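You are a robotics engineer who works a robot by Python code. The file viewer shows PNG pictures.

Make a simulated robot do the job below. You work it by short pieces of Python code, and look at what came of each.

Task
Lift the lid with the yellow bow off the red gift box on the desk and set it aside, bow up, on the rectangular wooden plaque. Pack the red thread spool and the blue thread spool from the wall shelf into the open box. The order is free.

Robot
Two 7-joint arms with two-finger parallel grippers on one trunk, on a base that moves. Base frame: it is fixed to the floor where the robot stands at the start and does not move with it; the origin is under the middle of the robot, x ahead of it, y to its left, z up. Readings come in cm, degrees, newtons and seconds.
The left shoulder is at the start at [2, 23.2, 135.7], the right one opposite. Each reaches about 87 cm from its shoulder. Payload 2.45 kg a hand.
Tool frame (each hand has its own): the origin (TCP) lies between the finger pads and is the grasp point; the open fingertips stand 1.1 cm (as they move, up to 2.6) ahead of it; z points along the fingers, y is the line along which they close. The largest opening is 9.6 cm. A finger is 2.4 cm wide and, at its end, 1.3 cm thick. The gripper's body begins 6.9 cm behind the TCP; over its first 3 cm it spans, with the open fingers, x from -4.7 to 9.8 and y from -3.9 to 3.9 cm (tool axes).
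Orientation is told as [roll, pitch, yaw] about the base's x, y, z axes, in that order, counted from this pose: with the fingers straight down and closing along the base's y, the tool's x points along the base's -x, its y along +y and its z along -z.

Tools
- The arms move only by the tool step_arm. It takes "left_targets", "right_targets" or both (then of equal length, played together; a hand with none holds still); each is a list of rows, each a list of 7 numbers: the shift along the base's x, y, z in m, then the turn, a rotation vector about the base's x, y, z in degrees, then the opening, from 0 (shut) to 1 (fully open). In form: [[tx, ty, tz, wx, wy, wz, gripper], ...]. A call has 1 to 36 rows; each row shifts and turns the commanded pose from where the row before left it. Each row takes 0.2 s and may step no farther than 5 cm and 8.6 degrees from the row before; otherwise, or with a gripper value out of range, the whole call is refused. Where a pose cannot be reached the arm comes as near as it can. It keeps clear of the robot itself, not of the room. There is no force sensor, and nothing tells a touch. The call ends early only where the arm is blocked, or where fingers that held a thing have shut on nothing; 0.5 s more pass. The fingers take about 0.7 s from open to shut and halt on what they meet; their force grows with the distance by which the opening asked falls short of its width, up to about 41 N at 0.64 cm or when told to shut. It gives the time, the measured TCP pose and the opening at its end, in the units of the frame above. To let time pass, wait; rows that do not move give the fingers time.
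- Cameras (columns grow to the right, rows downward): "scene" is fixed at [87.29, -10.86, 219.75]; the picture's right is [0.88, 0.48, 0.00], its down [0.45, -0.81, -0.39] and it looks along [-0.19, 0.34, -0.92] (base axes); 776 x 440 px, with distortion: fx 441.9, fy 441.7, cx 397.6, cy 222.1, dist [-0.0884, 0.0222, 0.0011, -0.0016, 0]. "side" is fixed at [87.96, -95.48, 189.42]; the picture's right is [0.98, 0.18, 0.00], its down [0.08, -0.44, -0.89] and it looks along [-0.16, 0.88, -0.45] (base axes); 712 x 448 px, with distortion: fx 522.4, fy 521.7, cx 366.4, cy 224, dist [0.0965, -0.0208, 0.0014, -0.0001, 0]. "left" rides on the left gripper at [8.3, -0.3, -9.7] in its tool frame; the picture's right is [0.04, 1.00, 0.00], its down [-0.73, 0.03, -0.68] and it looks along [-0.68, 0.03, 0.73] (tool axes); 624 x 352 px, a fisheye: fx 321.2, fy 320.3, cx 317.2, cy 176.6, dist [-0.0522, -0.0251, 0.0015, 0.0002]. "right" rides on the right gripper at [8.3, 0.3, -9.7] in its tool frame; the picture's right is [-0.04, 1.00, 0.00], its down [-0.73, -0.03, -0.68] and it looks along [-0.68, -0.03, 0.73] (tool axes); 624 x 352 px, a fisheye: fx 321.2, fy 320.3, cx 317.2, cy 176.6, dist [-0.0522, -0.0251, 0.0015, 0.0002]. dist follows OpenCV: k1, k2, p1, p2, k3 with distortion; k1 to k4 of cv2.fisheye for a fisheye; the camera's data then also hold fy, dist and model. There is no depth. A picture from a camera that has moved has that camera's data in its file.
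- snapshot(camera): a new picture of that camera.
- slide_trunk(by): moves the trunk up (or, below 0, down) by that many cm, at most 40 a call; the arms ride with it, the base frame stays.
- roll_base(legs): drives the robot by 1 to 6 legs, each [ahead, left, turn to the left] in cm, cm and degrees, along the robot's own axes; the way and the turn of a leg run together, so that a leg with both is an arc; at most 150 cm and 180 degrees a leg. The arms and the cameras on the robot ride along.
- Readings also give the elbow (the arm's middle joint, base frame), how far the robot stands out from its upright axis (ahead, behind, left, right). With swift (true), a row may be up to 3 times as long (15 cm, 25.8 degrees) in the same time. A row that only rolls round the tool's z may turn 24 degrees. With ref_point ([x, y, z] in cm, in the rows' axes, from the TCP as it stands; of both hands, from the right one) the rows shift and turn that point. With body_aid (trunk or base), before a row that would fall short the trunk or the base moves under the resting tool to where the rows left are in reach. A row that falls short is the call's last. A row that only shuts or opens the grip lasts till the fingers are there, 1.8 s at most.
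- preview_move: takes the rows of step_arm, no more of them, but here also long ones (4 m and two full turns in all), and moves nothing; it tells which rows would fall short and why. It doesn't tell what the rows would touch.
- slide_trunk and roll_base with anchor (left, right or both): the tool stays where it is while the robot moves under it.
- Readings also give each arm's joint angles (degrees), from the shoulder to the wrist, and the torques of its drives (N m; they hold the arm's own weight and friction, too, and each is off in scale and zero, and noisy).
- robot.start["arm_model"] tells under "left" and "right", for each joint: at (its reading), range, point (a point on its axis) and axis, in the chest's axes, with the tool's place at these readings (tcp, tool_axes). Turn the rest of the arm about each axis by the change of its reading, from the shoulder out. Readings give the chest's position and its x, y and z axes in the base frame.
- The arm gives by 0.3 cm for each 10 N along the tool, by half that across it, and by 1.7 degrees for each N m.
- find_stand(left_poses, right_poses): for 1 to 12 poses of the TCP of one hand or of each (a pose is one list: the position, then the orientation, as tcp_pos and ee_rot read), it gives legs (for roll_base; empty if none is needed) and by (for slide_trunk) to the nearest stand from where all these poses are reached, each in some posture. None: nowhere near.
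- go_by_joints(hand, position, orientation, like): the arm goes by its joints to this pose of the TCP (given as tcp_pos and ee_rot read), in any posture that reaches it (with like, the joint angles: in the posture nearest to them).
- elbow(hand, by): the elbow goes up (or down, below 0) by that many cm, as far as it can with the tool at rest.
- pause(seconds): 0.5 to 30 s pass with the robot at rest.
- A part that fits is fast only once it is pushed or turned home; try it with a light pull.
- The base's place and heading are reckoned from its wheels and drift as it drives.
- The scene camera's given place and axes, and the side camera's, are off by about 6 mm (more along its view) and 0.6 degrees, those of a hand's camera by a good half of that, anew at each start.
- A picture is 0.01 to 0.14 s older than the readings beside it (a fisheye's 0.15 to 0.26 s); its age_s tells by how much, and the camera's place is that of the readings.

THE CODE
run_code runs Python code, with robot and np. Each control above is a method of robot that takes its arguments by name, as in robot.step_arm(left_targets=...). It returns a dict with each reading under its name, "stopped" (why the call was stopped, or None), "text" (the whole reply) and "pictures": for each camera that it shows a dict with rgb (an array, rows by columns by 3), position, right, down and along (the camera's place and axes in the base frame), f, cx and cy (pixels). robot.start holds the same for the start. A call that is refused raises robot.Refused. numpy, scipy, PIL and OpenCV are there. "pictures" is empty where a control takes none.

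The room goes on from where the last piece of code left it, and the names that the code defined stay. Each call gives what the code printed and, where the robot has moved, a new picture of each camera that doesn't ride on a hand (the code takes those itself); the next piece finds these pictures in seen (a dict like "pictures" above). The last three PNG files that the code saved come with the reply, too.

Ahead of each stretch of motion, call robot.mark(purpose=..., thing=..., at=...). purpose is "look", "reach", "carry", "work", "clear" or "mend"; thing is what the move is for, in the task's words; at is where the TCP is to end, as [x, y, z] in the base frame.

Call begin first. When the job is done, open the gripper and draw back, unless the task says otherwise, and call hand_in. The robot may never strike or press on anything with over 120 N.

Request:
begin()

```text
The code runs in /workdir/runs/start0.
t: 0.0
left_tcp_pos: [41.36, 38.77, 99.77]
left_ee_rot: [0.1, 0.0, 0.1]
left_gripper_width: 9.62
left_joint angles: [23.9, 58.8, -30.3, 106.5, 61.9, -95.1, 29.7]
left_joint torques: [9.05, 9.19, 6.45, 3.09, -0.02, 0.05, 0.09]
left_elbow: [12.13, 51.86, 119.11]
right_tcp_pos: [31.38, 0.58, 162.38]
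right_ee_rot: [0.0, 0.0, -0.1]
right_gripper_width: 9.58
right_joint angles: [157.6, 4.7, -107.3, 59.9, -25.3, 115.0, -120.2]
right_joint torques: [11.07, 5.07, 2.45, -5.75, -0.04, -0.02, -0.02]
right_elbow: [16.02, -23.43, 167.52]
trunk travel left (down, up): [-52.4, 4.3]
robot x, y, heading: [-0.12, -0.07, 0.1]
stands out: [46.4, 27.5, 60.2, 30.5]
chest position: [0.41, 0.38, 135.68]
chest axes: [[1.0, 0.0, -0.0037], [0.0, 1.0, -0.0025], [0.0037, 0.0025, 1.0]]
at 0 s; pictures: scene, side
```

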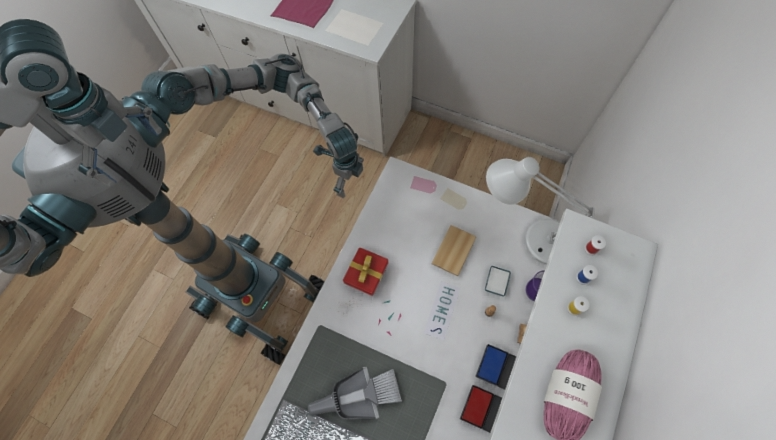

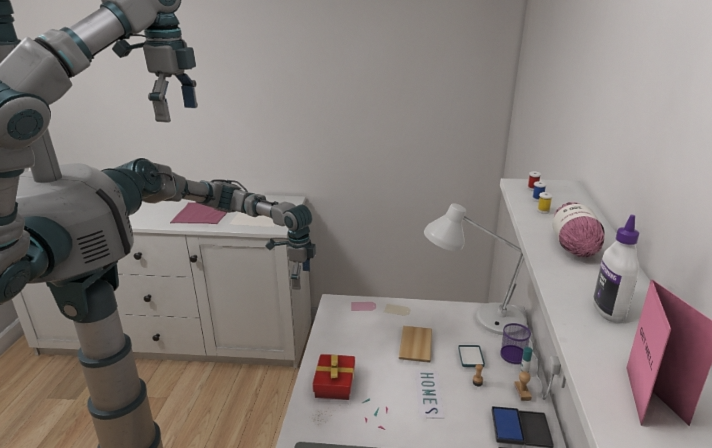

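```python
import cv2, json
from PIL import Image
print(robot.start.keys())
print(robot.start['arm_model'])
pics = {}
for c in ['scene','side','left','right']:
    r = robot.snapshot(camera=c)
    p = r['pictures'][c]
    pics[c]=p
    print(c, {k:(v if k!='rgb' else v.shape) for k,v in p.items()})
for c in ['scene','side']:
    Image.fromarray(pics[c]['rgb']).resize((pics[c]['rgb'].shape[1]*2,pics[c]['rgb'].shape[0]*2),Image.LANCZOS).save(c+'0.png')
Image.fromarray(np.vstack([pics['left']['rgb'],pics['right']['rgb']])).resize((1248,1408),Image.LANCZOS).save('hands0.png')
```

```text
dict_keys(['stopped', 'text', 't', 'left_tcp_pos', 'left_ee_rot', 'left_gripper_width', 'left_joint angles', 'left_joint torques', 'left_elbow', 'right_tcp_pos', 'right_ee_rot', 'right_gripper_width', 'right_joint angles', 'right_joint torques', 'right_elbow', 'trunk travel left (down, up)', 'robot x, y, heading', 'stands out', 'chest position', 'chest axes', 'pictures', 'arm_model'])
{'left': {'at': [23.91, 58.85, -30.31, 106.49, 61.92, -95.15, 29.7], 'range': [[-66.0, 170.0], [-23.0, 147.0], [-147.0, 147.0], [2.0, 144.0], [-164.0, 164.0], [-115.0, 115.0], [-172.0, 172.0]], 'point': [[1.64, 15.79, 0.17], [1.64, 22.89, 0.18], [3.81, 31.72, -4.66], [11.81, 51.51, -16.08], [22.02, 48.78, -16.56], [40.66, 38.15, -14.57], [40.68, 38.17, -20.07]], 'axis': [[0.0, -1.0, -0.0025], [0.9131, -0.001, 0.4077], [-0.2109, -0.857, 0.4702], [-0.1596, -0.4444, -0.8815], [-0.8648, 0.4935, -0.0922], [-0.4951, -0.8688, -0.0063], [-0.0054, -0.0043, 1.0]], 'slides': [False, False, False, False, False, False, False], 'tcp': [40.77, 38.24, -35.23], 'tool_axes': [[-1.0, -0.0004, -0.0054], [-0.0004, 1.0, 0.0042], [0.0054, 0.0043, -1.0]]}, 'right': {'at': [157.63, 4.65, -107.34, 59.88, -25.35, 115.03, -120.17], 'range':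 [[-66.0, 170.0], [-23.0, 147.0], [-147.0, 147.0], [2.0, 144.0], [-164.0, 164.0], [-115.0, 115.0], [-172.0, 172.0]], 'point': [[1.64, -16.49, 0.08], [1.64, -23.59, 0.07], [5.52, -24.44, 9.56], [15.5, -23.55, 31.61], [20.62, -17.31, 38.45], [30.38, -0.48, 47.7], [30.41, -0.45, 42.2]], 'axis': [[0.0, -1.0, -0.0025], [0.9257, 0.001, -0.3781], [0.3769, -0.0834, 0.9225], [-0.8745, 0.2961, 0.3841], [0.4531, 0.7812, 0.4295], [-0.8644, 0.5029, -0.0028], [0.0059, 0.0047, -1.0]], 'slides': [False, False, False, False, False, False, False], 'tcp': [30.5, -0.38, 27.04], 'tool_axes': [[-1.0, 0.0003, -0.0059], [0.0003, 1.0, 0.0047], [0.0059, 0.0047, -1.0]]}}
scene {'position': array([ 87.29, -10.86, 219.75]), 'right': array([0.8752, 0.4838, 0.    ]), 'down': array([ 0.4454, -0.8057, -0.3905]), 'along': array([-0.1889,  0.3417, -0.9206]), 'f': 441.9, 'cx': 397.6, 'cy': 222.1, 'fy': 441.7, 'dist': array([-0.0884,  0.0222,  0.0011, -0.0016,  0.    ]), 'model': 'radial', 'age_s': 0.028, 'rgb': (440, 776, 3)}
side {'position': array([ 87.96, -95.48, 189.42]), 'right': array([0.9831, 0.1832, 0.    ]), 'down': array([ 0.0826, -0.4434, -0.8925]), 'along': array([-0.1635,  0.8774, -0.451 ]), 'f': 522.4, 'cx': 366.4, 'cy': 224.0, 'fy': 521.7, 'dist': array([ 0.0965, -0.0208,  0.0014, -0.0001,  0.    ]), 'model': 'radial', 'age_s': 0.048, 'rgb': (448, 712, 3)}
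left {'position': array([ 32.99,  38.32, 109.51]), 'right': array([-4.130e-02,  9.992e-01, -9.000e-04]), 'down': array([0.7337, 0.031 , 0.6788]), 'along': array([ 0.6782,  0.0274, -0.7343]), 'f': 321.2, 'cx': 317.2, 'cy': 176.6, 'fy': 320.3, 'dist': array([-0.0522, -0.0251,  0.0015,  0.0002]), 'model': 'fisheye', 'age_s': 0.192, 'rgb': (352, 624, 3)}
right {'position': array([ 23.08,   0.88, 172.03]), 'right': array([ 4.160e-02,  9.991e-01, -2.000e-04]), 'down': array([ 0.7351, -0.0305,  0.6772]), 'along': array([ 0.6767, -0.0283, -0.7358]), 'f': 321.2, 'cx': 317.2, 'cy': 176.6, 'fy': 320.3, 'dist': array([-0.0522, -0.0251,  0.0015,  0.0002]), 'model': 'fisheye', 'age_s': 0.241, 'rgb': (352, 624, 3)}
at 0 s; pictures: scene0.png, side0.png, hands0.png
```

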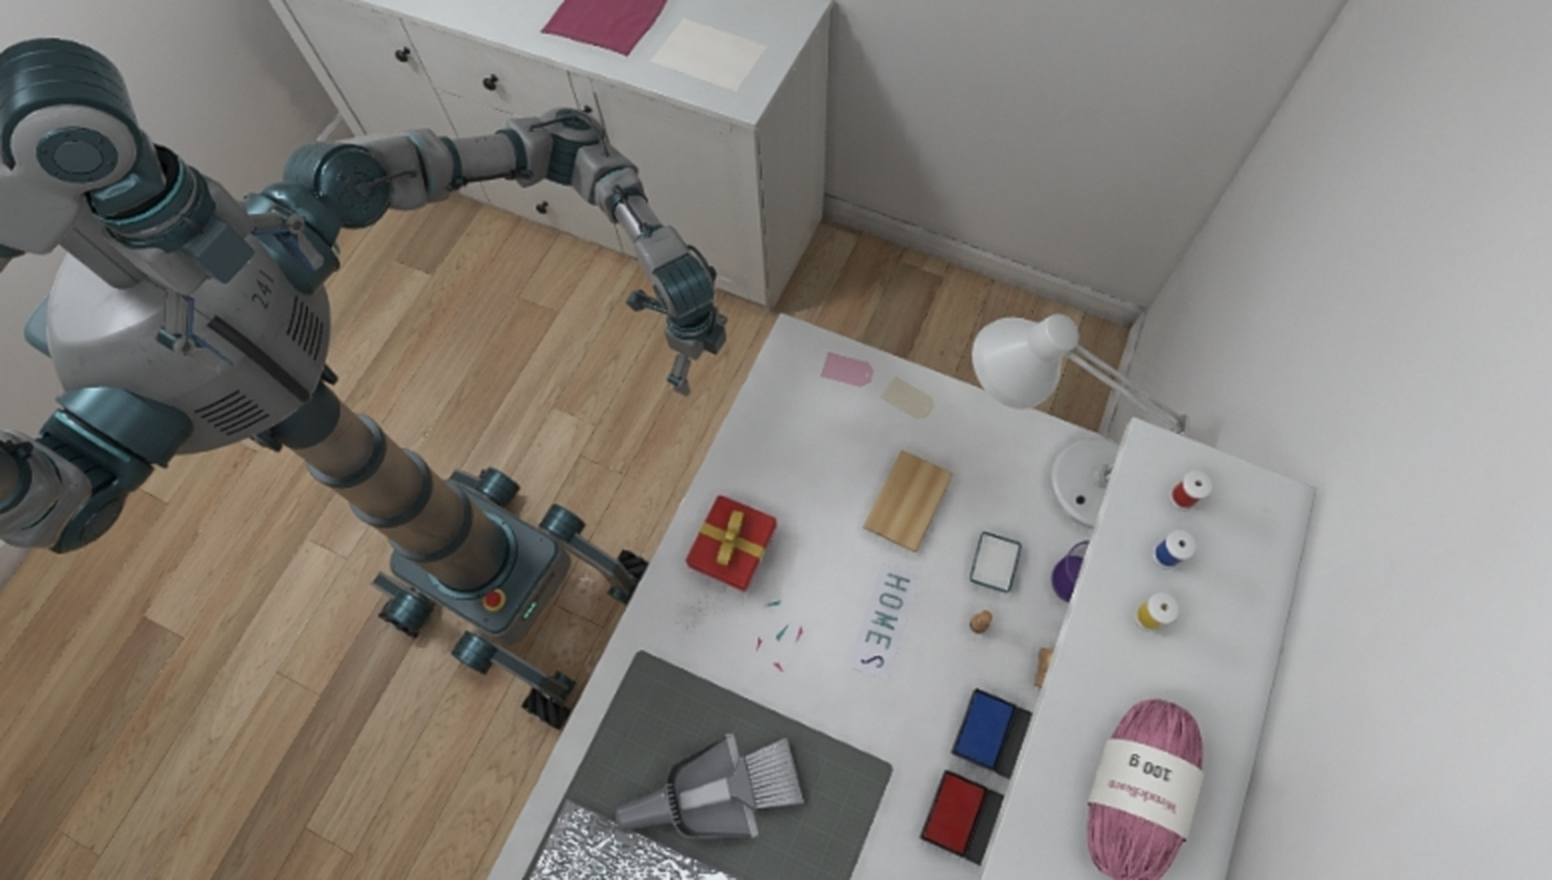

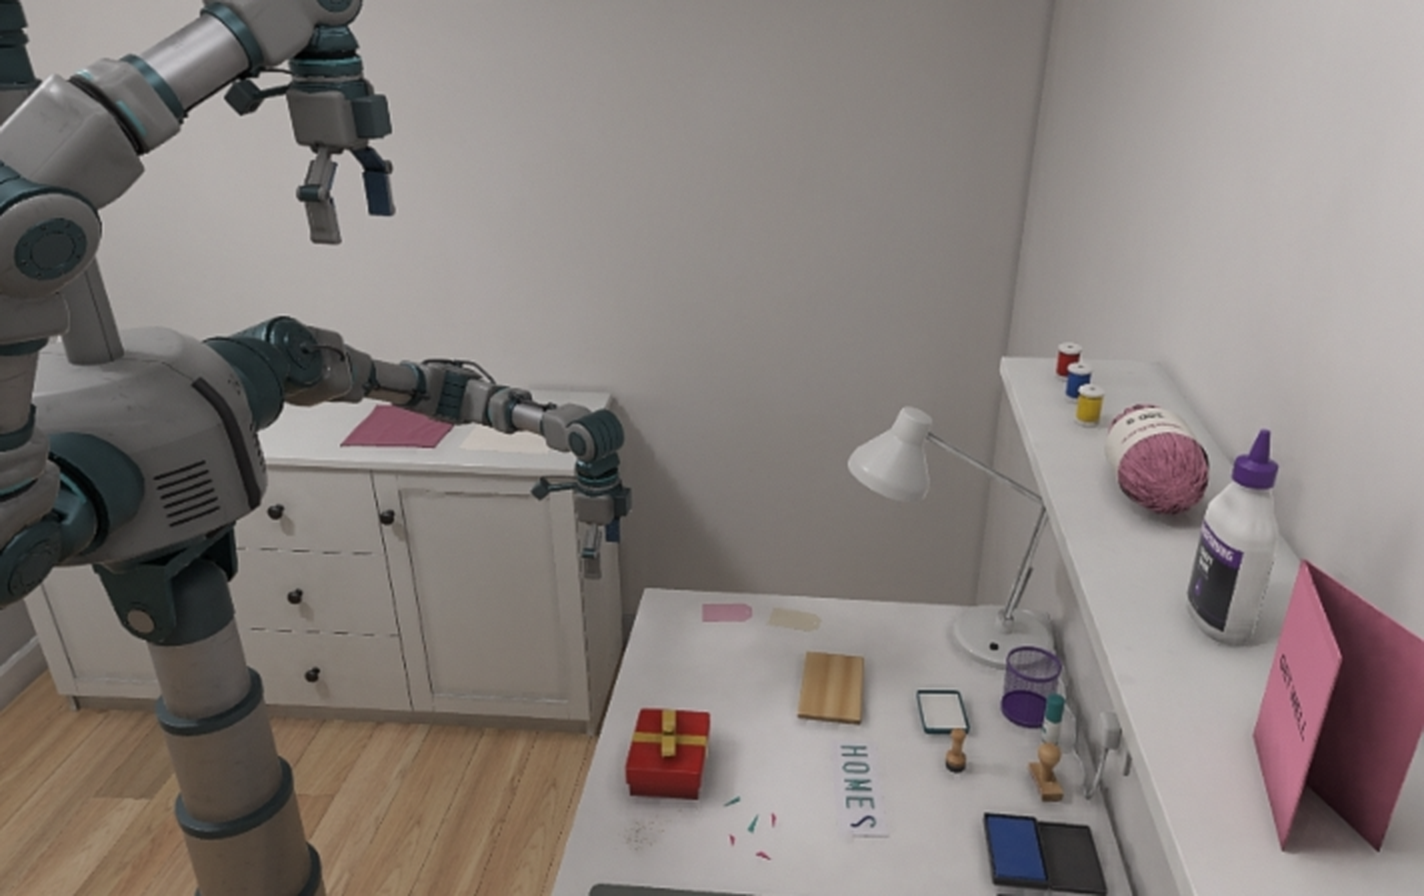

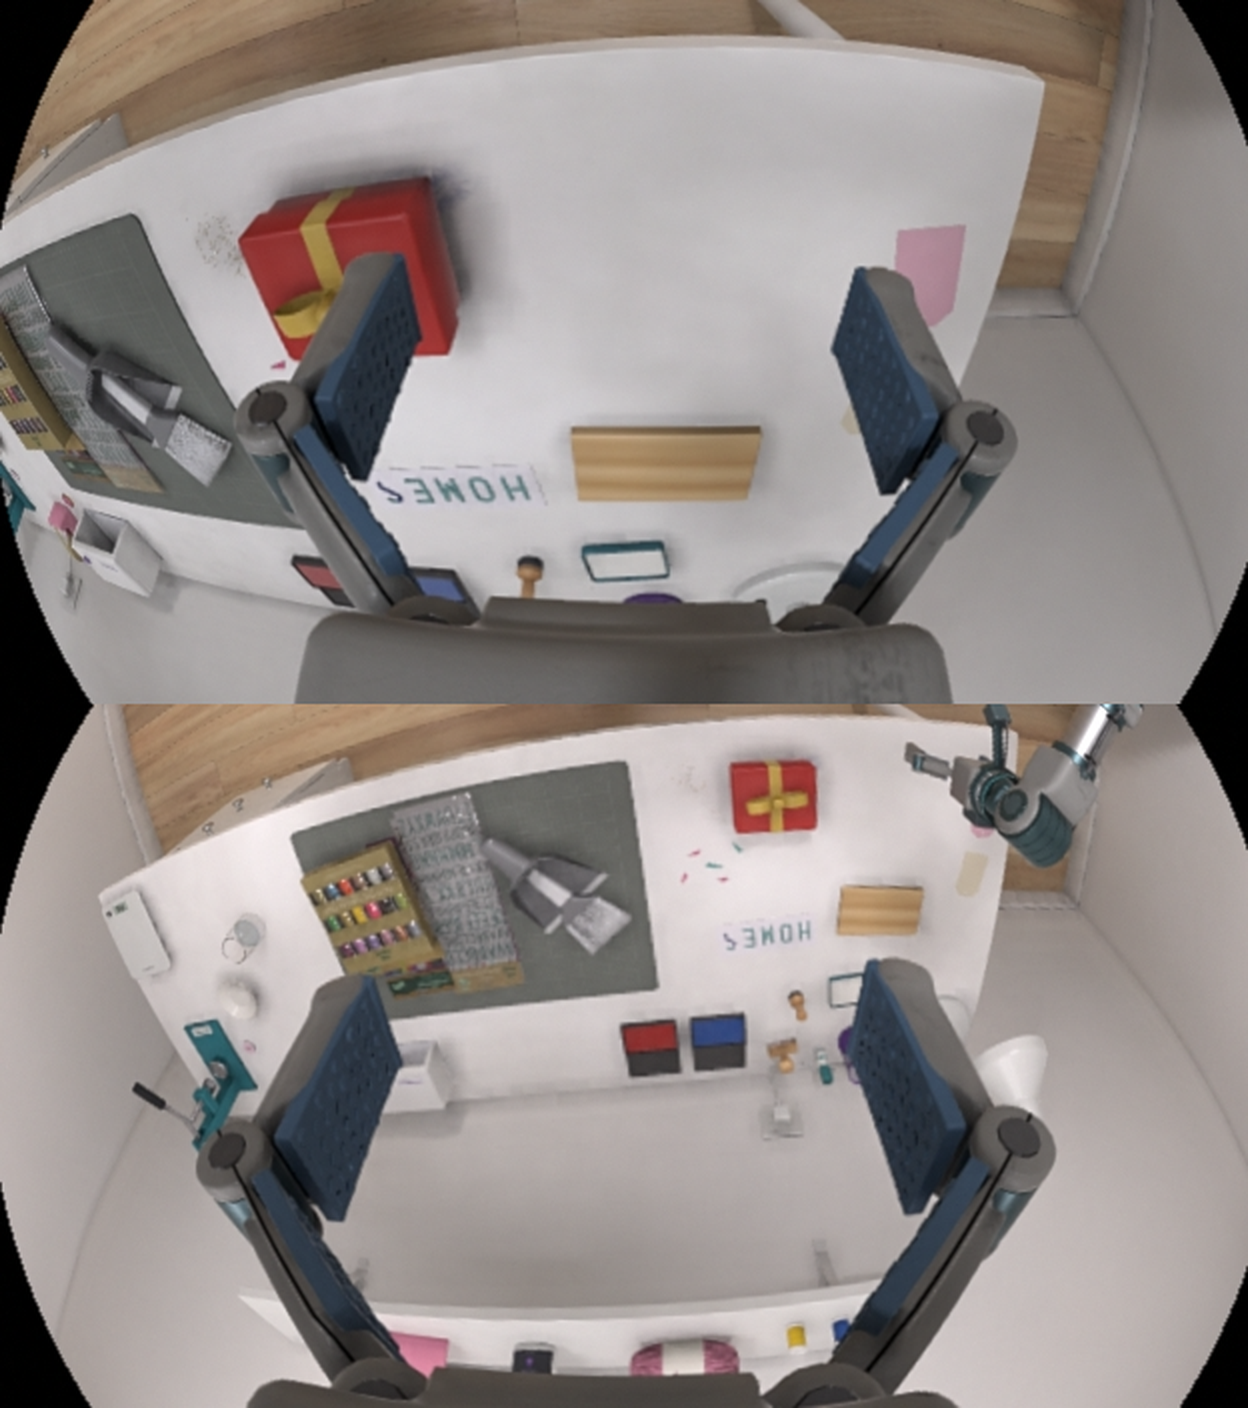

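```python
from scipy.spatial.transform import Rotation as Rot
from scipy.optimize import least_squares
from PIL import ImageDraw
def snap(c,n=4):
    ims=[]
    for i in range(n):
        p=robot.snapshot(camera=c)['pictures'][c]; ims.append(p['rgb'].astype(float))
    p=dict(p); p['rgb']=np.clip(np.mean(ims,0),0,255).astype(np.uint8); return p
def K(p): return np.array([[p['f'],0,p['cx']],[0,p['fy'],p['cy']],[0,0,1.]])
def RR(p): return np.array([p['right'],p['down'],p['along']])
def ray(p,uv):
    uv=np.array(uv,float).reshape(1,1,2)
    if p['model']=='fisheye': n=cv2.fisheye.undistortPoints(uv,K(p),np.array(p['dist'],float))
    else: n=cv2.undistortPoints(uv,K(p),np.array(p['dist'],float))
    n=n.ravel(); d=RR(p).T@np.array([n[0],n[1],1.]); return np.array(p['position'],float), d/np.linalg.norm(d)
def proj(p,X):
    X=np.atleast_2d(np.array(X,float)); c=(X-p['position'])@RR(p).T
    if p['model']=='fisheye': uv,_=cv2.fisheye.projectPoints(c.reshape(-1,1,3),np.zeros(3),np.zeros(3),K(p),np.array(p['dist'],float))
    else: uv,_=cv2.projectPoints(c.reshape(-1,1,3),np.zeros(3),np.zeros(3),K(p),np.array(p['dist'],float))
    return uv.reshape(-1,2)
def tri(obs):
    A=np.zeros((3,3));b=np.zeros(3);rs=[]
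    for p,uv in obs:
        o,d=ray(p,uv);M=np.eye(3)-np.outer(d,d);A+=M;b+=M@o;rs.append((o,M))
    X=np.linalg.solve(A,b); return X.round(2),[round(float(np.linalg.norm(M@(X-o))),2) for o,M in rs]
def onz(p,uv,z):
    o,d=ray(p,uv); return (o+d*(z-o[2])/d[2]).round(2)
def crop(p,u0,v0,w,h,s=8,pts=None,step=10):
    im=Image.fromarray(p['rgb']).crop((u0,v0,u0+w,v0+h)).resize((w*s,h*s),Image.BICUBIC)
    d=ImageDraw.Draw(im)
    for u in range((u0//step+1)*step,u0+w,step):
        x=(u-u0+.5)*s; d.line([(x,0),(x,8)],fill=(0,0,255)); d.text((x+2,8),str(u),fill=(0,0,255))
        for v in range((v0//step+1)*step,v0+h,step):
            y=(v-v0+.5)*s; d.ellipse([x-1,y-1,x+1,y+1],fill=(0,255,255))
    for v in range((v0//step+1)*step,v0+h,step):
        y=(v-v0+.5)*s; d.line([(0,y),(8,y)],fill=(0,0,255)); d.text((10,y-5),str(v),fill=(0,0,255))
    if pts is not None:
        for u,v in pts:
            x=(u-u0+.5)*s;y=(v-v0+.5)*s; d.ellipse([x-2,y-2,x+2,y+2],fill=(0,255,0))
    return im
def hcat(ims,name):
    W=sum(i.width for i in ims);H=max(i.height for i in ims);o=Image.new('RGB',(W,H));x=0
    for i in ims:o.paste(i,(x,0));x+=i.width
    o.save(name)
P={c:snap(c,6) for c in ['scene','side','left','right']}
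hcat([crop(P['scene'],335,240,62,62,10),crop(P['side'],303,345,62,62,10),crop(P['right'],356,17,62,62,10)],'a.png')
hcat([crop(P['left'],105,75,140,120,8)],'b.png')
hcat([crop(P['scene'],555,225,70,100,9),crop(P['side'],495,160,70,100,9),crop(P['right'],380,280,70,70,9)],'c.png')
```

```text
at 0 s; pictures: a.png, b.png, c.png
```

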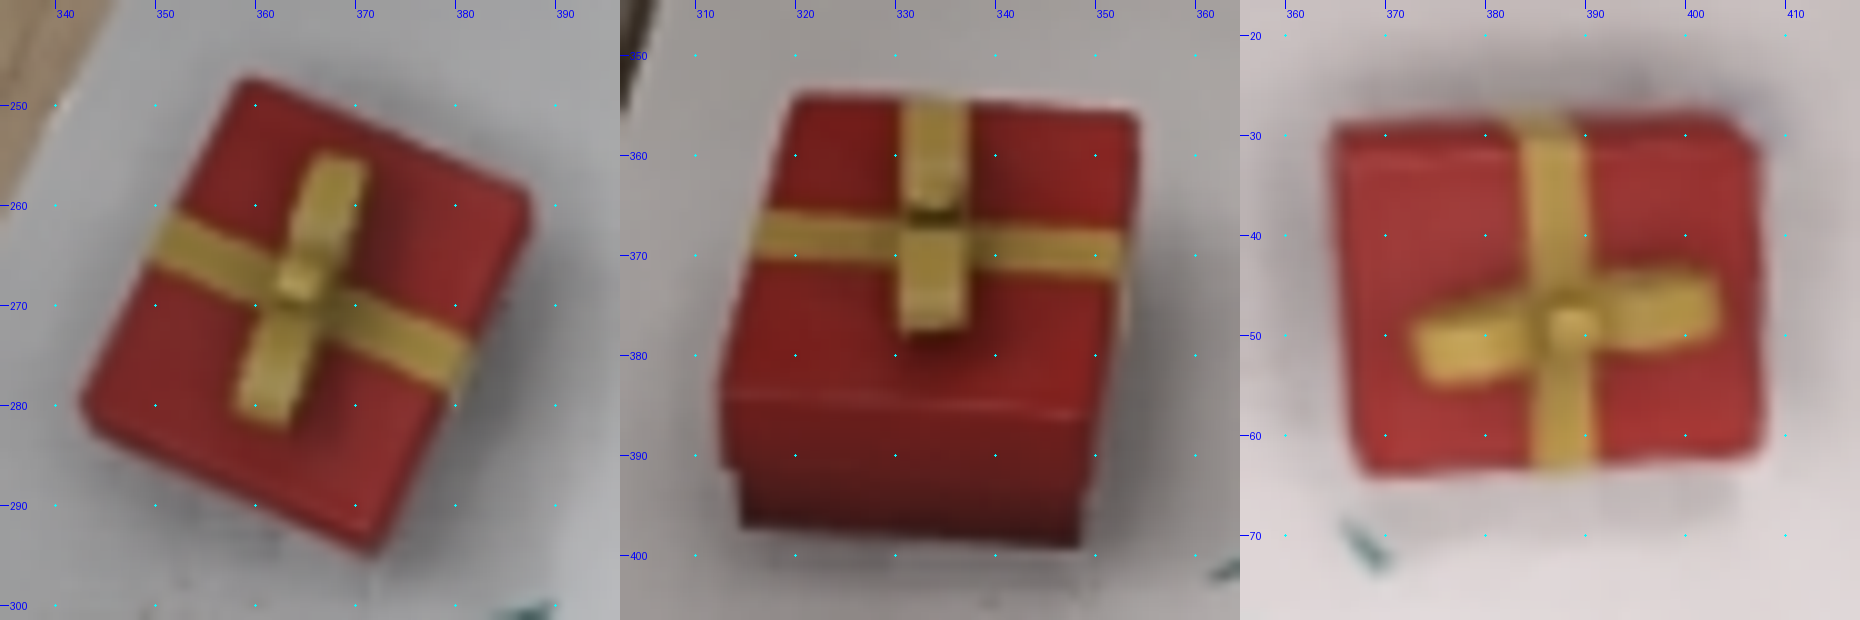

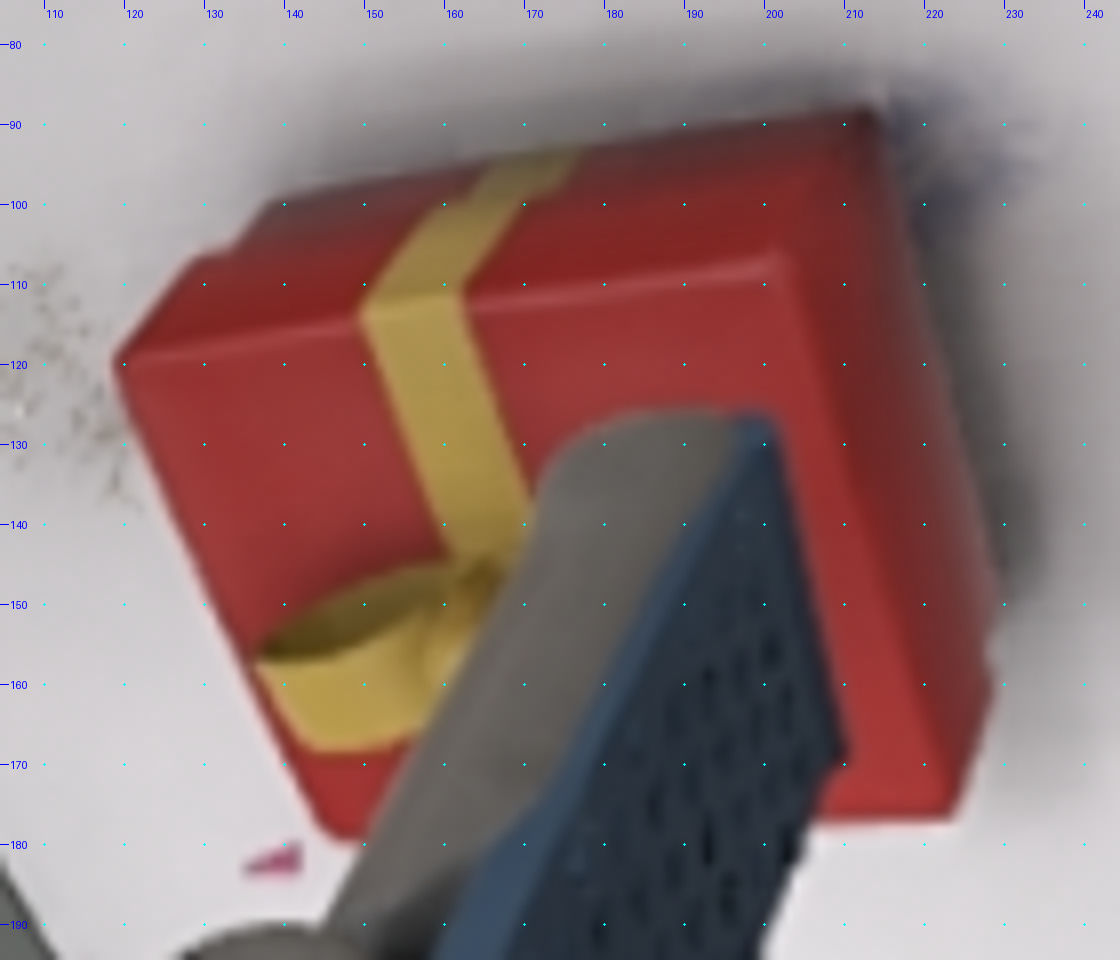

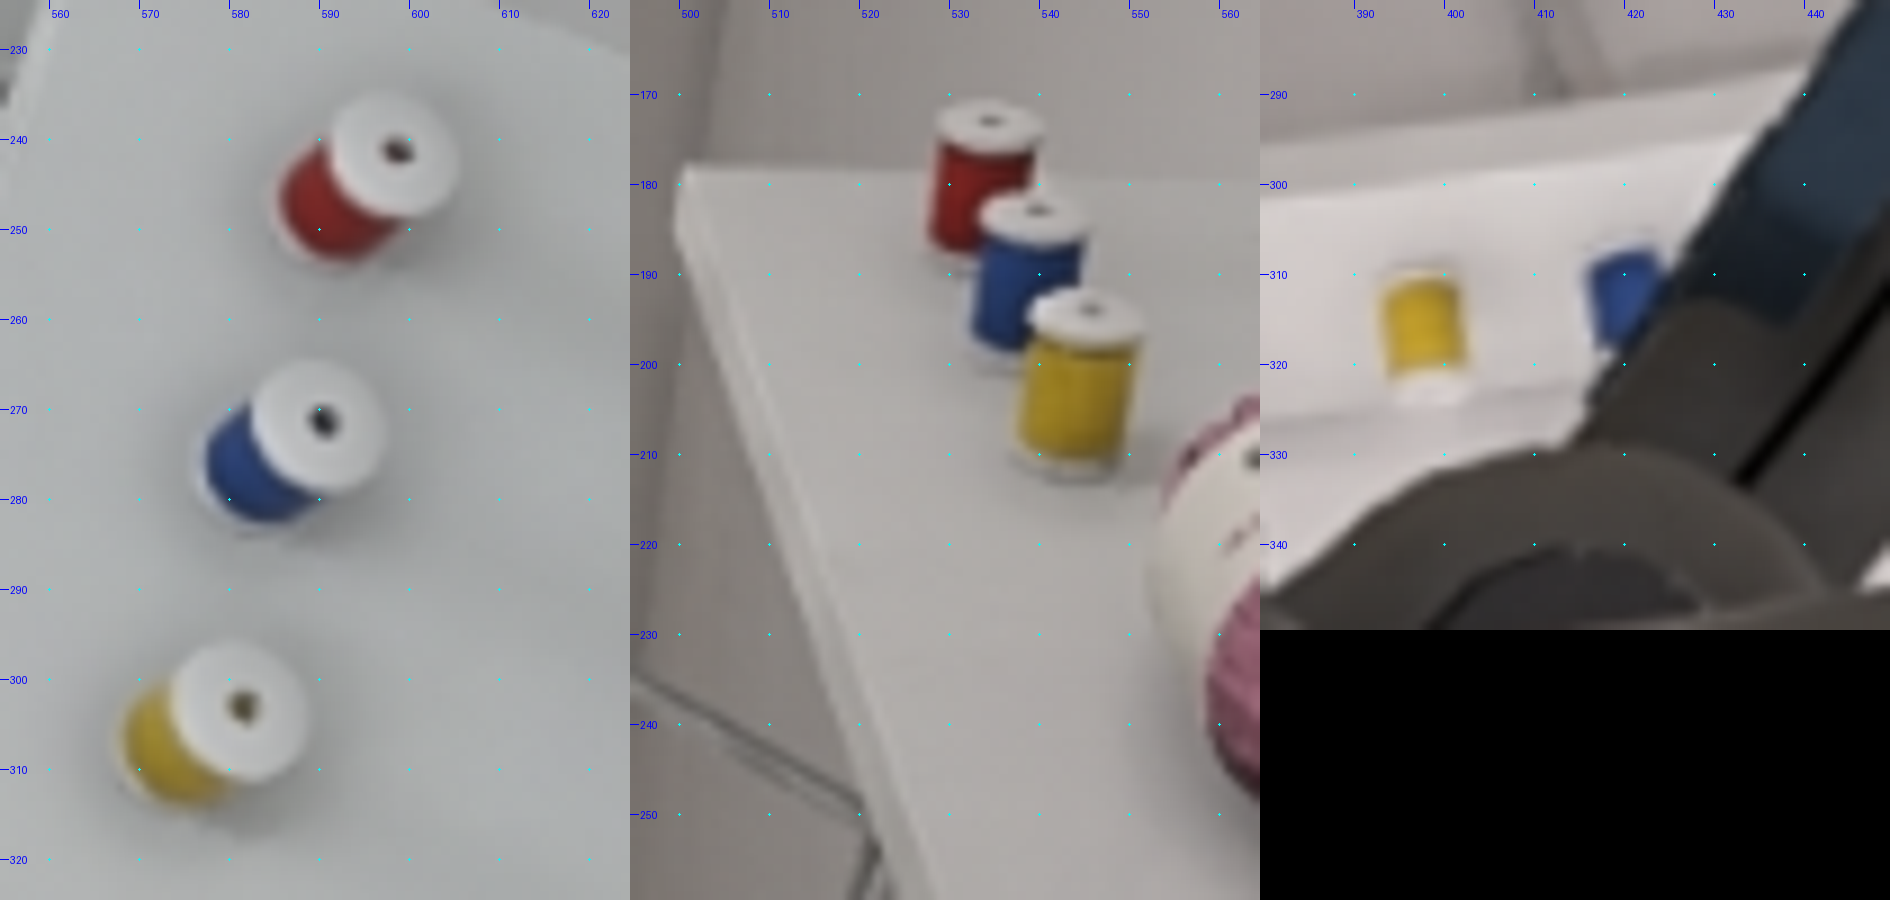

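```python
S,D,L,Rr=P['scene'],P['side'],P['left'],P['right']
obs={
'lid_nx_py':[(S,(358.7,246.5)),(D,(319.8,353.5)),(L,(202.5,106.5)),(Rr,(407,31))],
'lid_px_py':[(S,(387.5,258.3)),(D,(354.5,355.7)),(L,(223.5,177)),(Rr,(408,62))],
'lid_px_ny':[(S,(371.5,292.8)),(D,(349.5,386)),(L,(145,180)),(Rr,(367.5,64.3))],
'lid_nx_ny':[(S,(342,279.8)),(D,(312.3,383.5)),(L,(118.5,120)),(Rr,(364.5,33))],
'red':[(S,(598.7,241.3)),(D,(534.6,173))],
'blue':[(S,(590.4,271.3)),(D,(540,182.9))],
'yellow':[(S,(581.6,303)),(D,(545.6,193.9)),(Rr,(398.5,322.8))],
'knot':[(S,(364.3,267.3)),(D,(333.8,363.5)),(Rr,(388.8,50))],
}
for k,o in obs.items(): print(k,tri(o),tri(o[:2]))
hcat([crop(S,425,218,62,62,10),crop(D,388,314,62,62,10),crop(Rr,410,75,62,62,10)],'a.png')
hcat([crop(L,275,200,120,100,8),crop(L,480,15,60,60,10)],'b.png')
hcat([crop(S,375,140,62,62,10),crop(D,310,275,62,62,10),crop(Rr,475,0,62,62,10)],'c.png')
```

```text
lid_nx_py (array([50.44, 26.77, 79.8 ]), [0.99, 0.41, 0.54, 0.81]) (array([51.03, 26.81, 80.24]), [0.51, 0.51])
lid_px_py (array([61.12, 27.81, 79.75]), [0.86, 0.4, 0.6, 0.83]) (array([61.63, 27.9 , 80.15]), [0.39, 0.39])
lid_px_ny (array([62.29, 15.07, 79.72]), [0.93, 0.47, 0.48, 0.87]) (array([62.84, 15.23, 80.18]), [0.42, 0.42])
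lid_nx_ny (array([51.67, 14.09, 79.79]), [0.95, 0.43, 0.3, 0.91]) (array([52.19, 14.29, 80.14]), [0.48, 0.48])
red (array([106.87,  33.46, 141.45]), [0.23, 0.23]) (array([106.87,  33.46, 141.45]), [0.23, 0.23])
blue (array([107.46,  26.92, 141.46]), [0.19, 0.19]) (array([107.46,  26.92, 141.46]), [0.19, 0.19])
yellow (array([108.02,  20.27, 141.32]), [0.31, 0.24, 0.32]) (array([108.04,  20.44, 141.42]), [0.21, 0.21])
knot (array([56.4 , 21.33, 81.33]), [0.72, 0.58, 0.69]) (array([56.91, 20.97, 82.37]), [0.45, 0.45])
at 0 s; pictures: a.png, b.png, c.png
```

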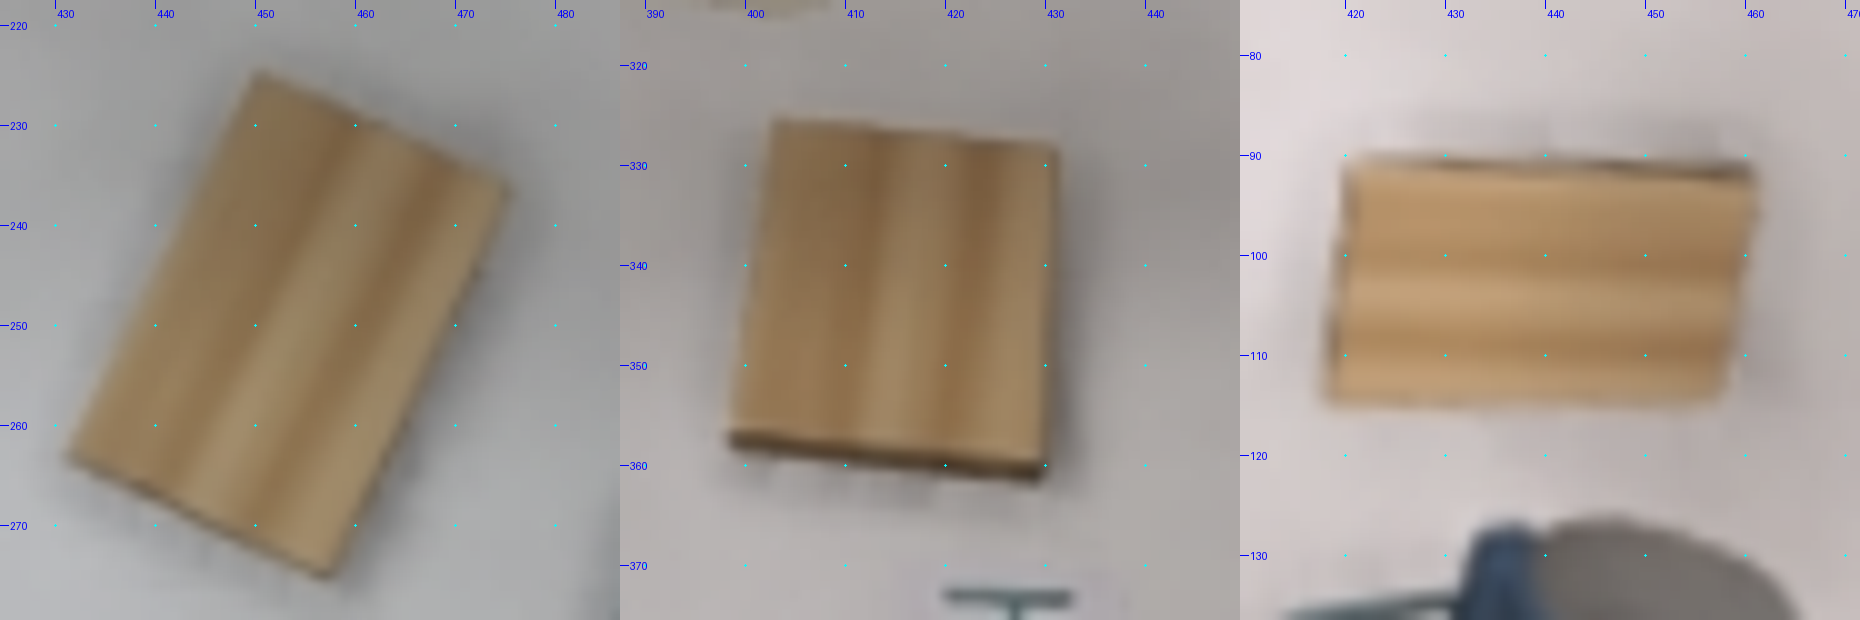

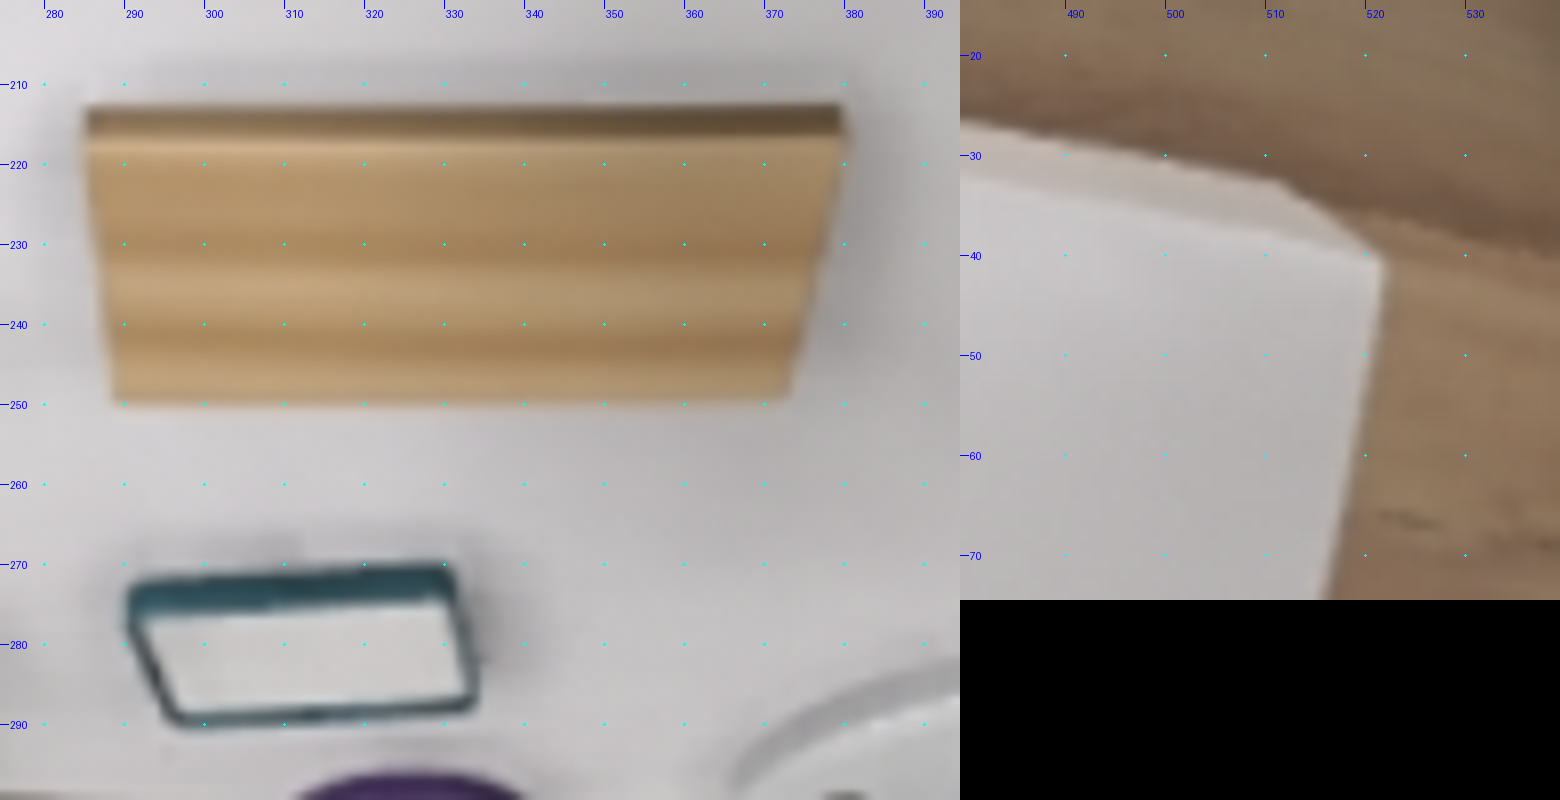

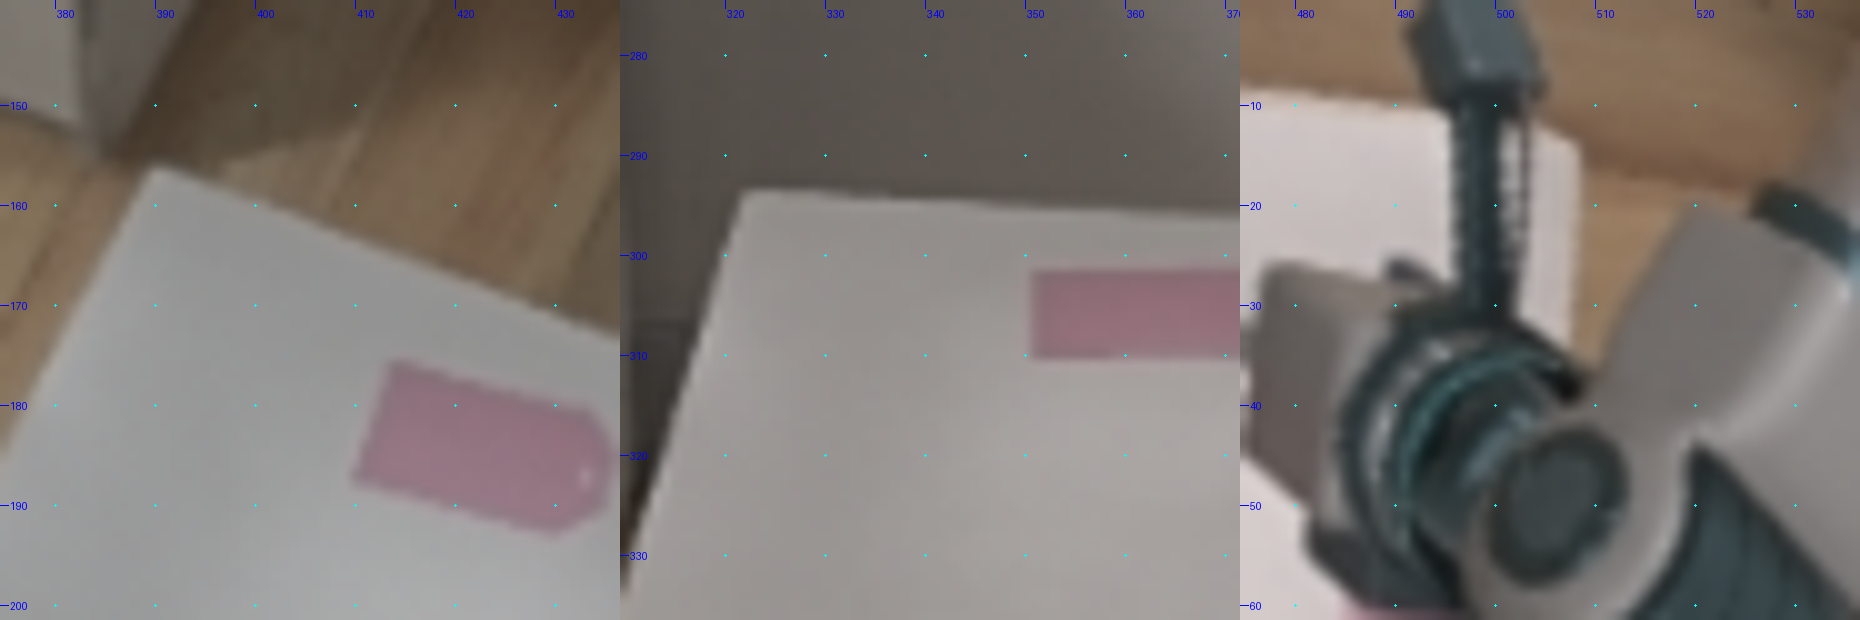

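```python
for c in P: P[c]['name']=c
obs.update({
'pl_nx_py':[(S,(450,224.2)),(D,(402.7,325.2)),(L,(380.3,216.8)),(Rr,(461.5,92.7))],
'pl_px_py':[(S,(476,235.7)),(D,(431.5,328)),(L,(373.2,249.4)),(Rr,(457.7,115))],
'pl_px_ny':[(S,(457.7,275)),(D,(430,359.4)),(L,(288.6,250)),(Rr,(417.8,115))],
'pl_nx_ny':[(S,(430.7,262.7)),(D,(398.2,356.2)),(L,(285,216.8)),(Rr,(420,91.3))],
'desk':[(S,(389.6,155.8)),(D,(321.9,293.3)),(L,(522,40.7)),(Rr,(508.6,14.5))],
'tag1':[(S,(413.4,175.3)),(D,(350.6,301.4)),(L,(482.6,112))],
'tag2':[(S,(409.8,188)),(D,(350.6,310.6)),(L,(448,115))],
})
del obs['knot']
def corr(p,e):
    # e: camera-frame shift (cm) and rotation (deg)
    q=dict(p); R=RR(p).T; u,_,vt=np.linalg.svd(R); R=u@vt
    q['position']=np.array(p['position'])+R@e[:3]
    R2=R@Rot.from_rotvec(np.radians(e[3:])).as_matrix()
    q['right'],q['down'],q['along']=R2.T; return q
names=['scene','side','left','right']
def BA(obs,sig=0.5,verbose=True):
    keys=list(obs); X0=np.array([tri(obs[k])[0] for k in keys])
    sg=np.array([[.4,.4,.7,.4,.4,.4]]*2+[[.2,.2,.3,.22,.22,.22]]*2)
    def f(x):
        E=x[:24].reshape(4,6);X=x[24:].reshape(-1,3);r=[(E/sg).ravel()];cache={}
        for k,Xi in zip(keys,X):
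            for p,uv in obs[k]:
                if id(p) not in cache: cache[id(p)]=corr(p,E[names.index(p['name'])])
                r.append((proj(cache[id(p)],Xi)[0]-uv)/sig)
        return np.concatenate(r)
    s=least_squares(f,np.r_[np.zeros(24),X0.ravel()],loss='soft_l1',f_scale=2)
    E=dict(zip(names,s.x[:24].reshape(4,6)));X=dict(zip(keys,s.x[24:].reshape(-1,3)))
    if verbose:
        for n in E: print(n,E[n].round(2))
        for k in keys: print(k,X[k].round(2),[(proj(corr(p,E[p['name']]),X[k])[0]-uv).round(1).tolist() for p,uv in obs[k]])
    return E,X
E,X=BA(obs)
C=lambda p:corr(p,E[p['name']])
def T(o): return tri([(C(p),uv) for p,uv in o])
print('shelf corner',T([(S,(566,209)),(D,(500.7,177.8))]))
print('shelf corner back',T([(S,(657,243)),(D,(579,181))]))
print('lamp top',T([(S,(530,164)),(D,(457,206))]))
print('box bottom',onz(C(D),(314.5,397.3),X['desk'][2]),onz(C(D),(348.5,399.3),X['desk'][2]),onz(C(L),(213.5,87.5),X['desk'][2]),onz(C(L),(138,99.5),X['desk'][2]))
hcat([crop(S,470,140,150,140,6),crop(D,410,170,150,170,5)],'a.png')
hcat([crop(D,130,60,90,80,8,proj(C(D),[[31.38,.58,162.38],[31.38,.58+4.8,162.38-1.1],[31.38,.58-4.8,162.38-1.1]])),crop(D,270,230,70,80,8,proj(C(D),[[41.36, 38.77, 99.77],[41.36, 38.77+4.8, 98.67],[41.36, 38.77-4.8, 98.67]])),crop(S,305,135,70,80,8,proj(C(S),[[41.36, 38.77, 99.77],[41.36, 38.77+4.8, 98.67],[41.36, 38.77-4.8, 98.67]]))],'b.png')
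```

```text
scene [-0.29  0.24 -0.57  0.21 -0.45  0.02]
side [-0.04 -0.1  -0.48 -0.14 -0.16  0.12]
left [ 0.05 -0.02 -0.26  0.02 -0.04  0.11]
right [ 0.07  0.    0.49 -0.23  0.   -0.21]
lid_nx_py [50.   26.35 80.13] [[-0.1, 0.0], [0.1, -0.1], [0.1, 0.0], [-0.2, -0.1]]
lid_px_py [60.62 27.34 80.14] [[-0.1, 0.3], [-0.4, -0.3], [0.3, 0.0], [-0.6, 0.1]]
lid_px_ny [61.85 14.69 80.01] [[-0.1, 0.1], [-0.3, 0.1], [0.1, 0.1], [0.1, 0.1]]
lid_nx_ny [51.32 13.77 80.02] [[0.3, 0.3], [0.4, 0.1], [-0.4, -0.3], [0.9, 0.1]]
red [106.4   33.27 141.17] [[-0.1, -0.0], [0.1, -0.0]]
blue [107.    26.67 141.22] [[0.0, 0.0], [-0.1, 0.0]]
yellow [107.58  20.08 141.28] [[-0.1, 0.1], [0.1, -0.2], [0.1, -0.2]]
pl_nx_py [72.95 50.51 75.68] [[0.1, 0.0], [0.0, -0.1], [0.1, 0.1], [-0.3, -0.4]]
pl_px_py [82.87 51.06 75.52] [[-0.0, 0.0], [0.0, -0.1], [0.1, -0.0], [-0.2, -0.0]]
pl_px_ny [83.49 34.97 75.55] [[-0.2, 0.1], [-0.2, 0.3], [0.1, 0.1], [0.2, 0.4]]
pl_nx_ny [73.49 34.59 75.6 ] [[0.2, -0.2], [0.1, 0.1], [-0.3, -0.2], [0.6, 0.2]]
desk [39.82 65.43 74.7 ] [[0.1, -0.3], [-0.2, 0.1], [0.1, 0.1], [-0.5, -0.1]]
tag1 [51.86 62.23 74.71] [[0.0, -0.2], [-0.0, 0.1], [-0.1, 0.0]]
tag2 [53.12 56.94 74.53] [[-0.1, -0.3], [0.3, -0.0], [-0.1, -0.0]]
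shelf corner (array([ 98.88,  39.15, 137.05]), [0.02, 0.02])
shelf corner back (array([118.77,  41.61, 136.48]), [0.07, 0.07])
lamp top (array([ 88.18,  57.67, 119.38]), [0.02, 0.02])
box bottom [51.57 13.92 74.7 ] [61.5  14.93 74.7 ] [50.38 26.07 74.7 ] [51.48 14.22 74.7 ]
at 0 s; pictures: a.png, b.png
```

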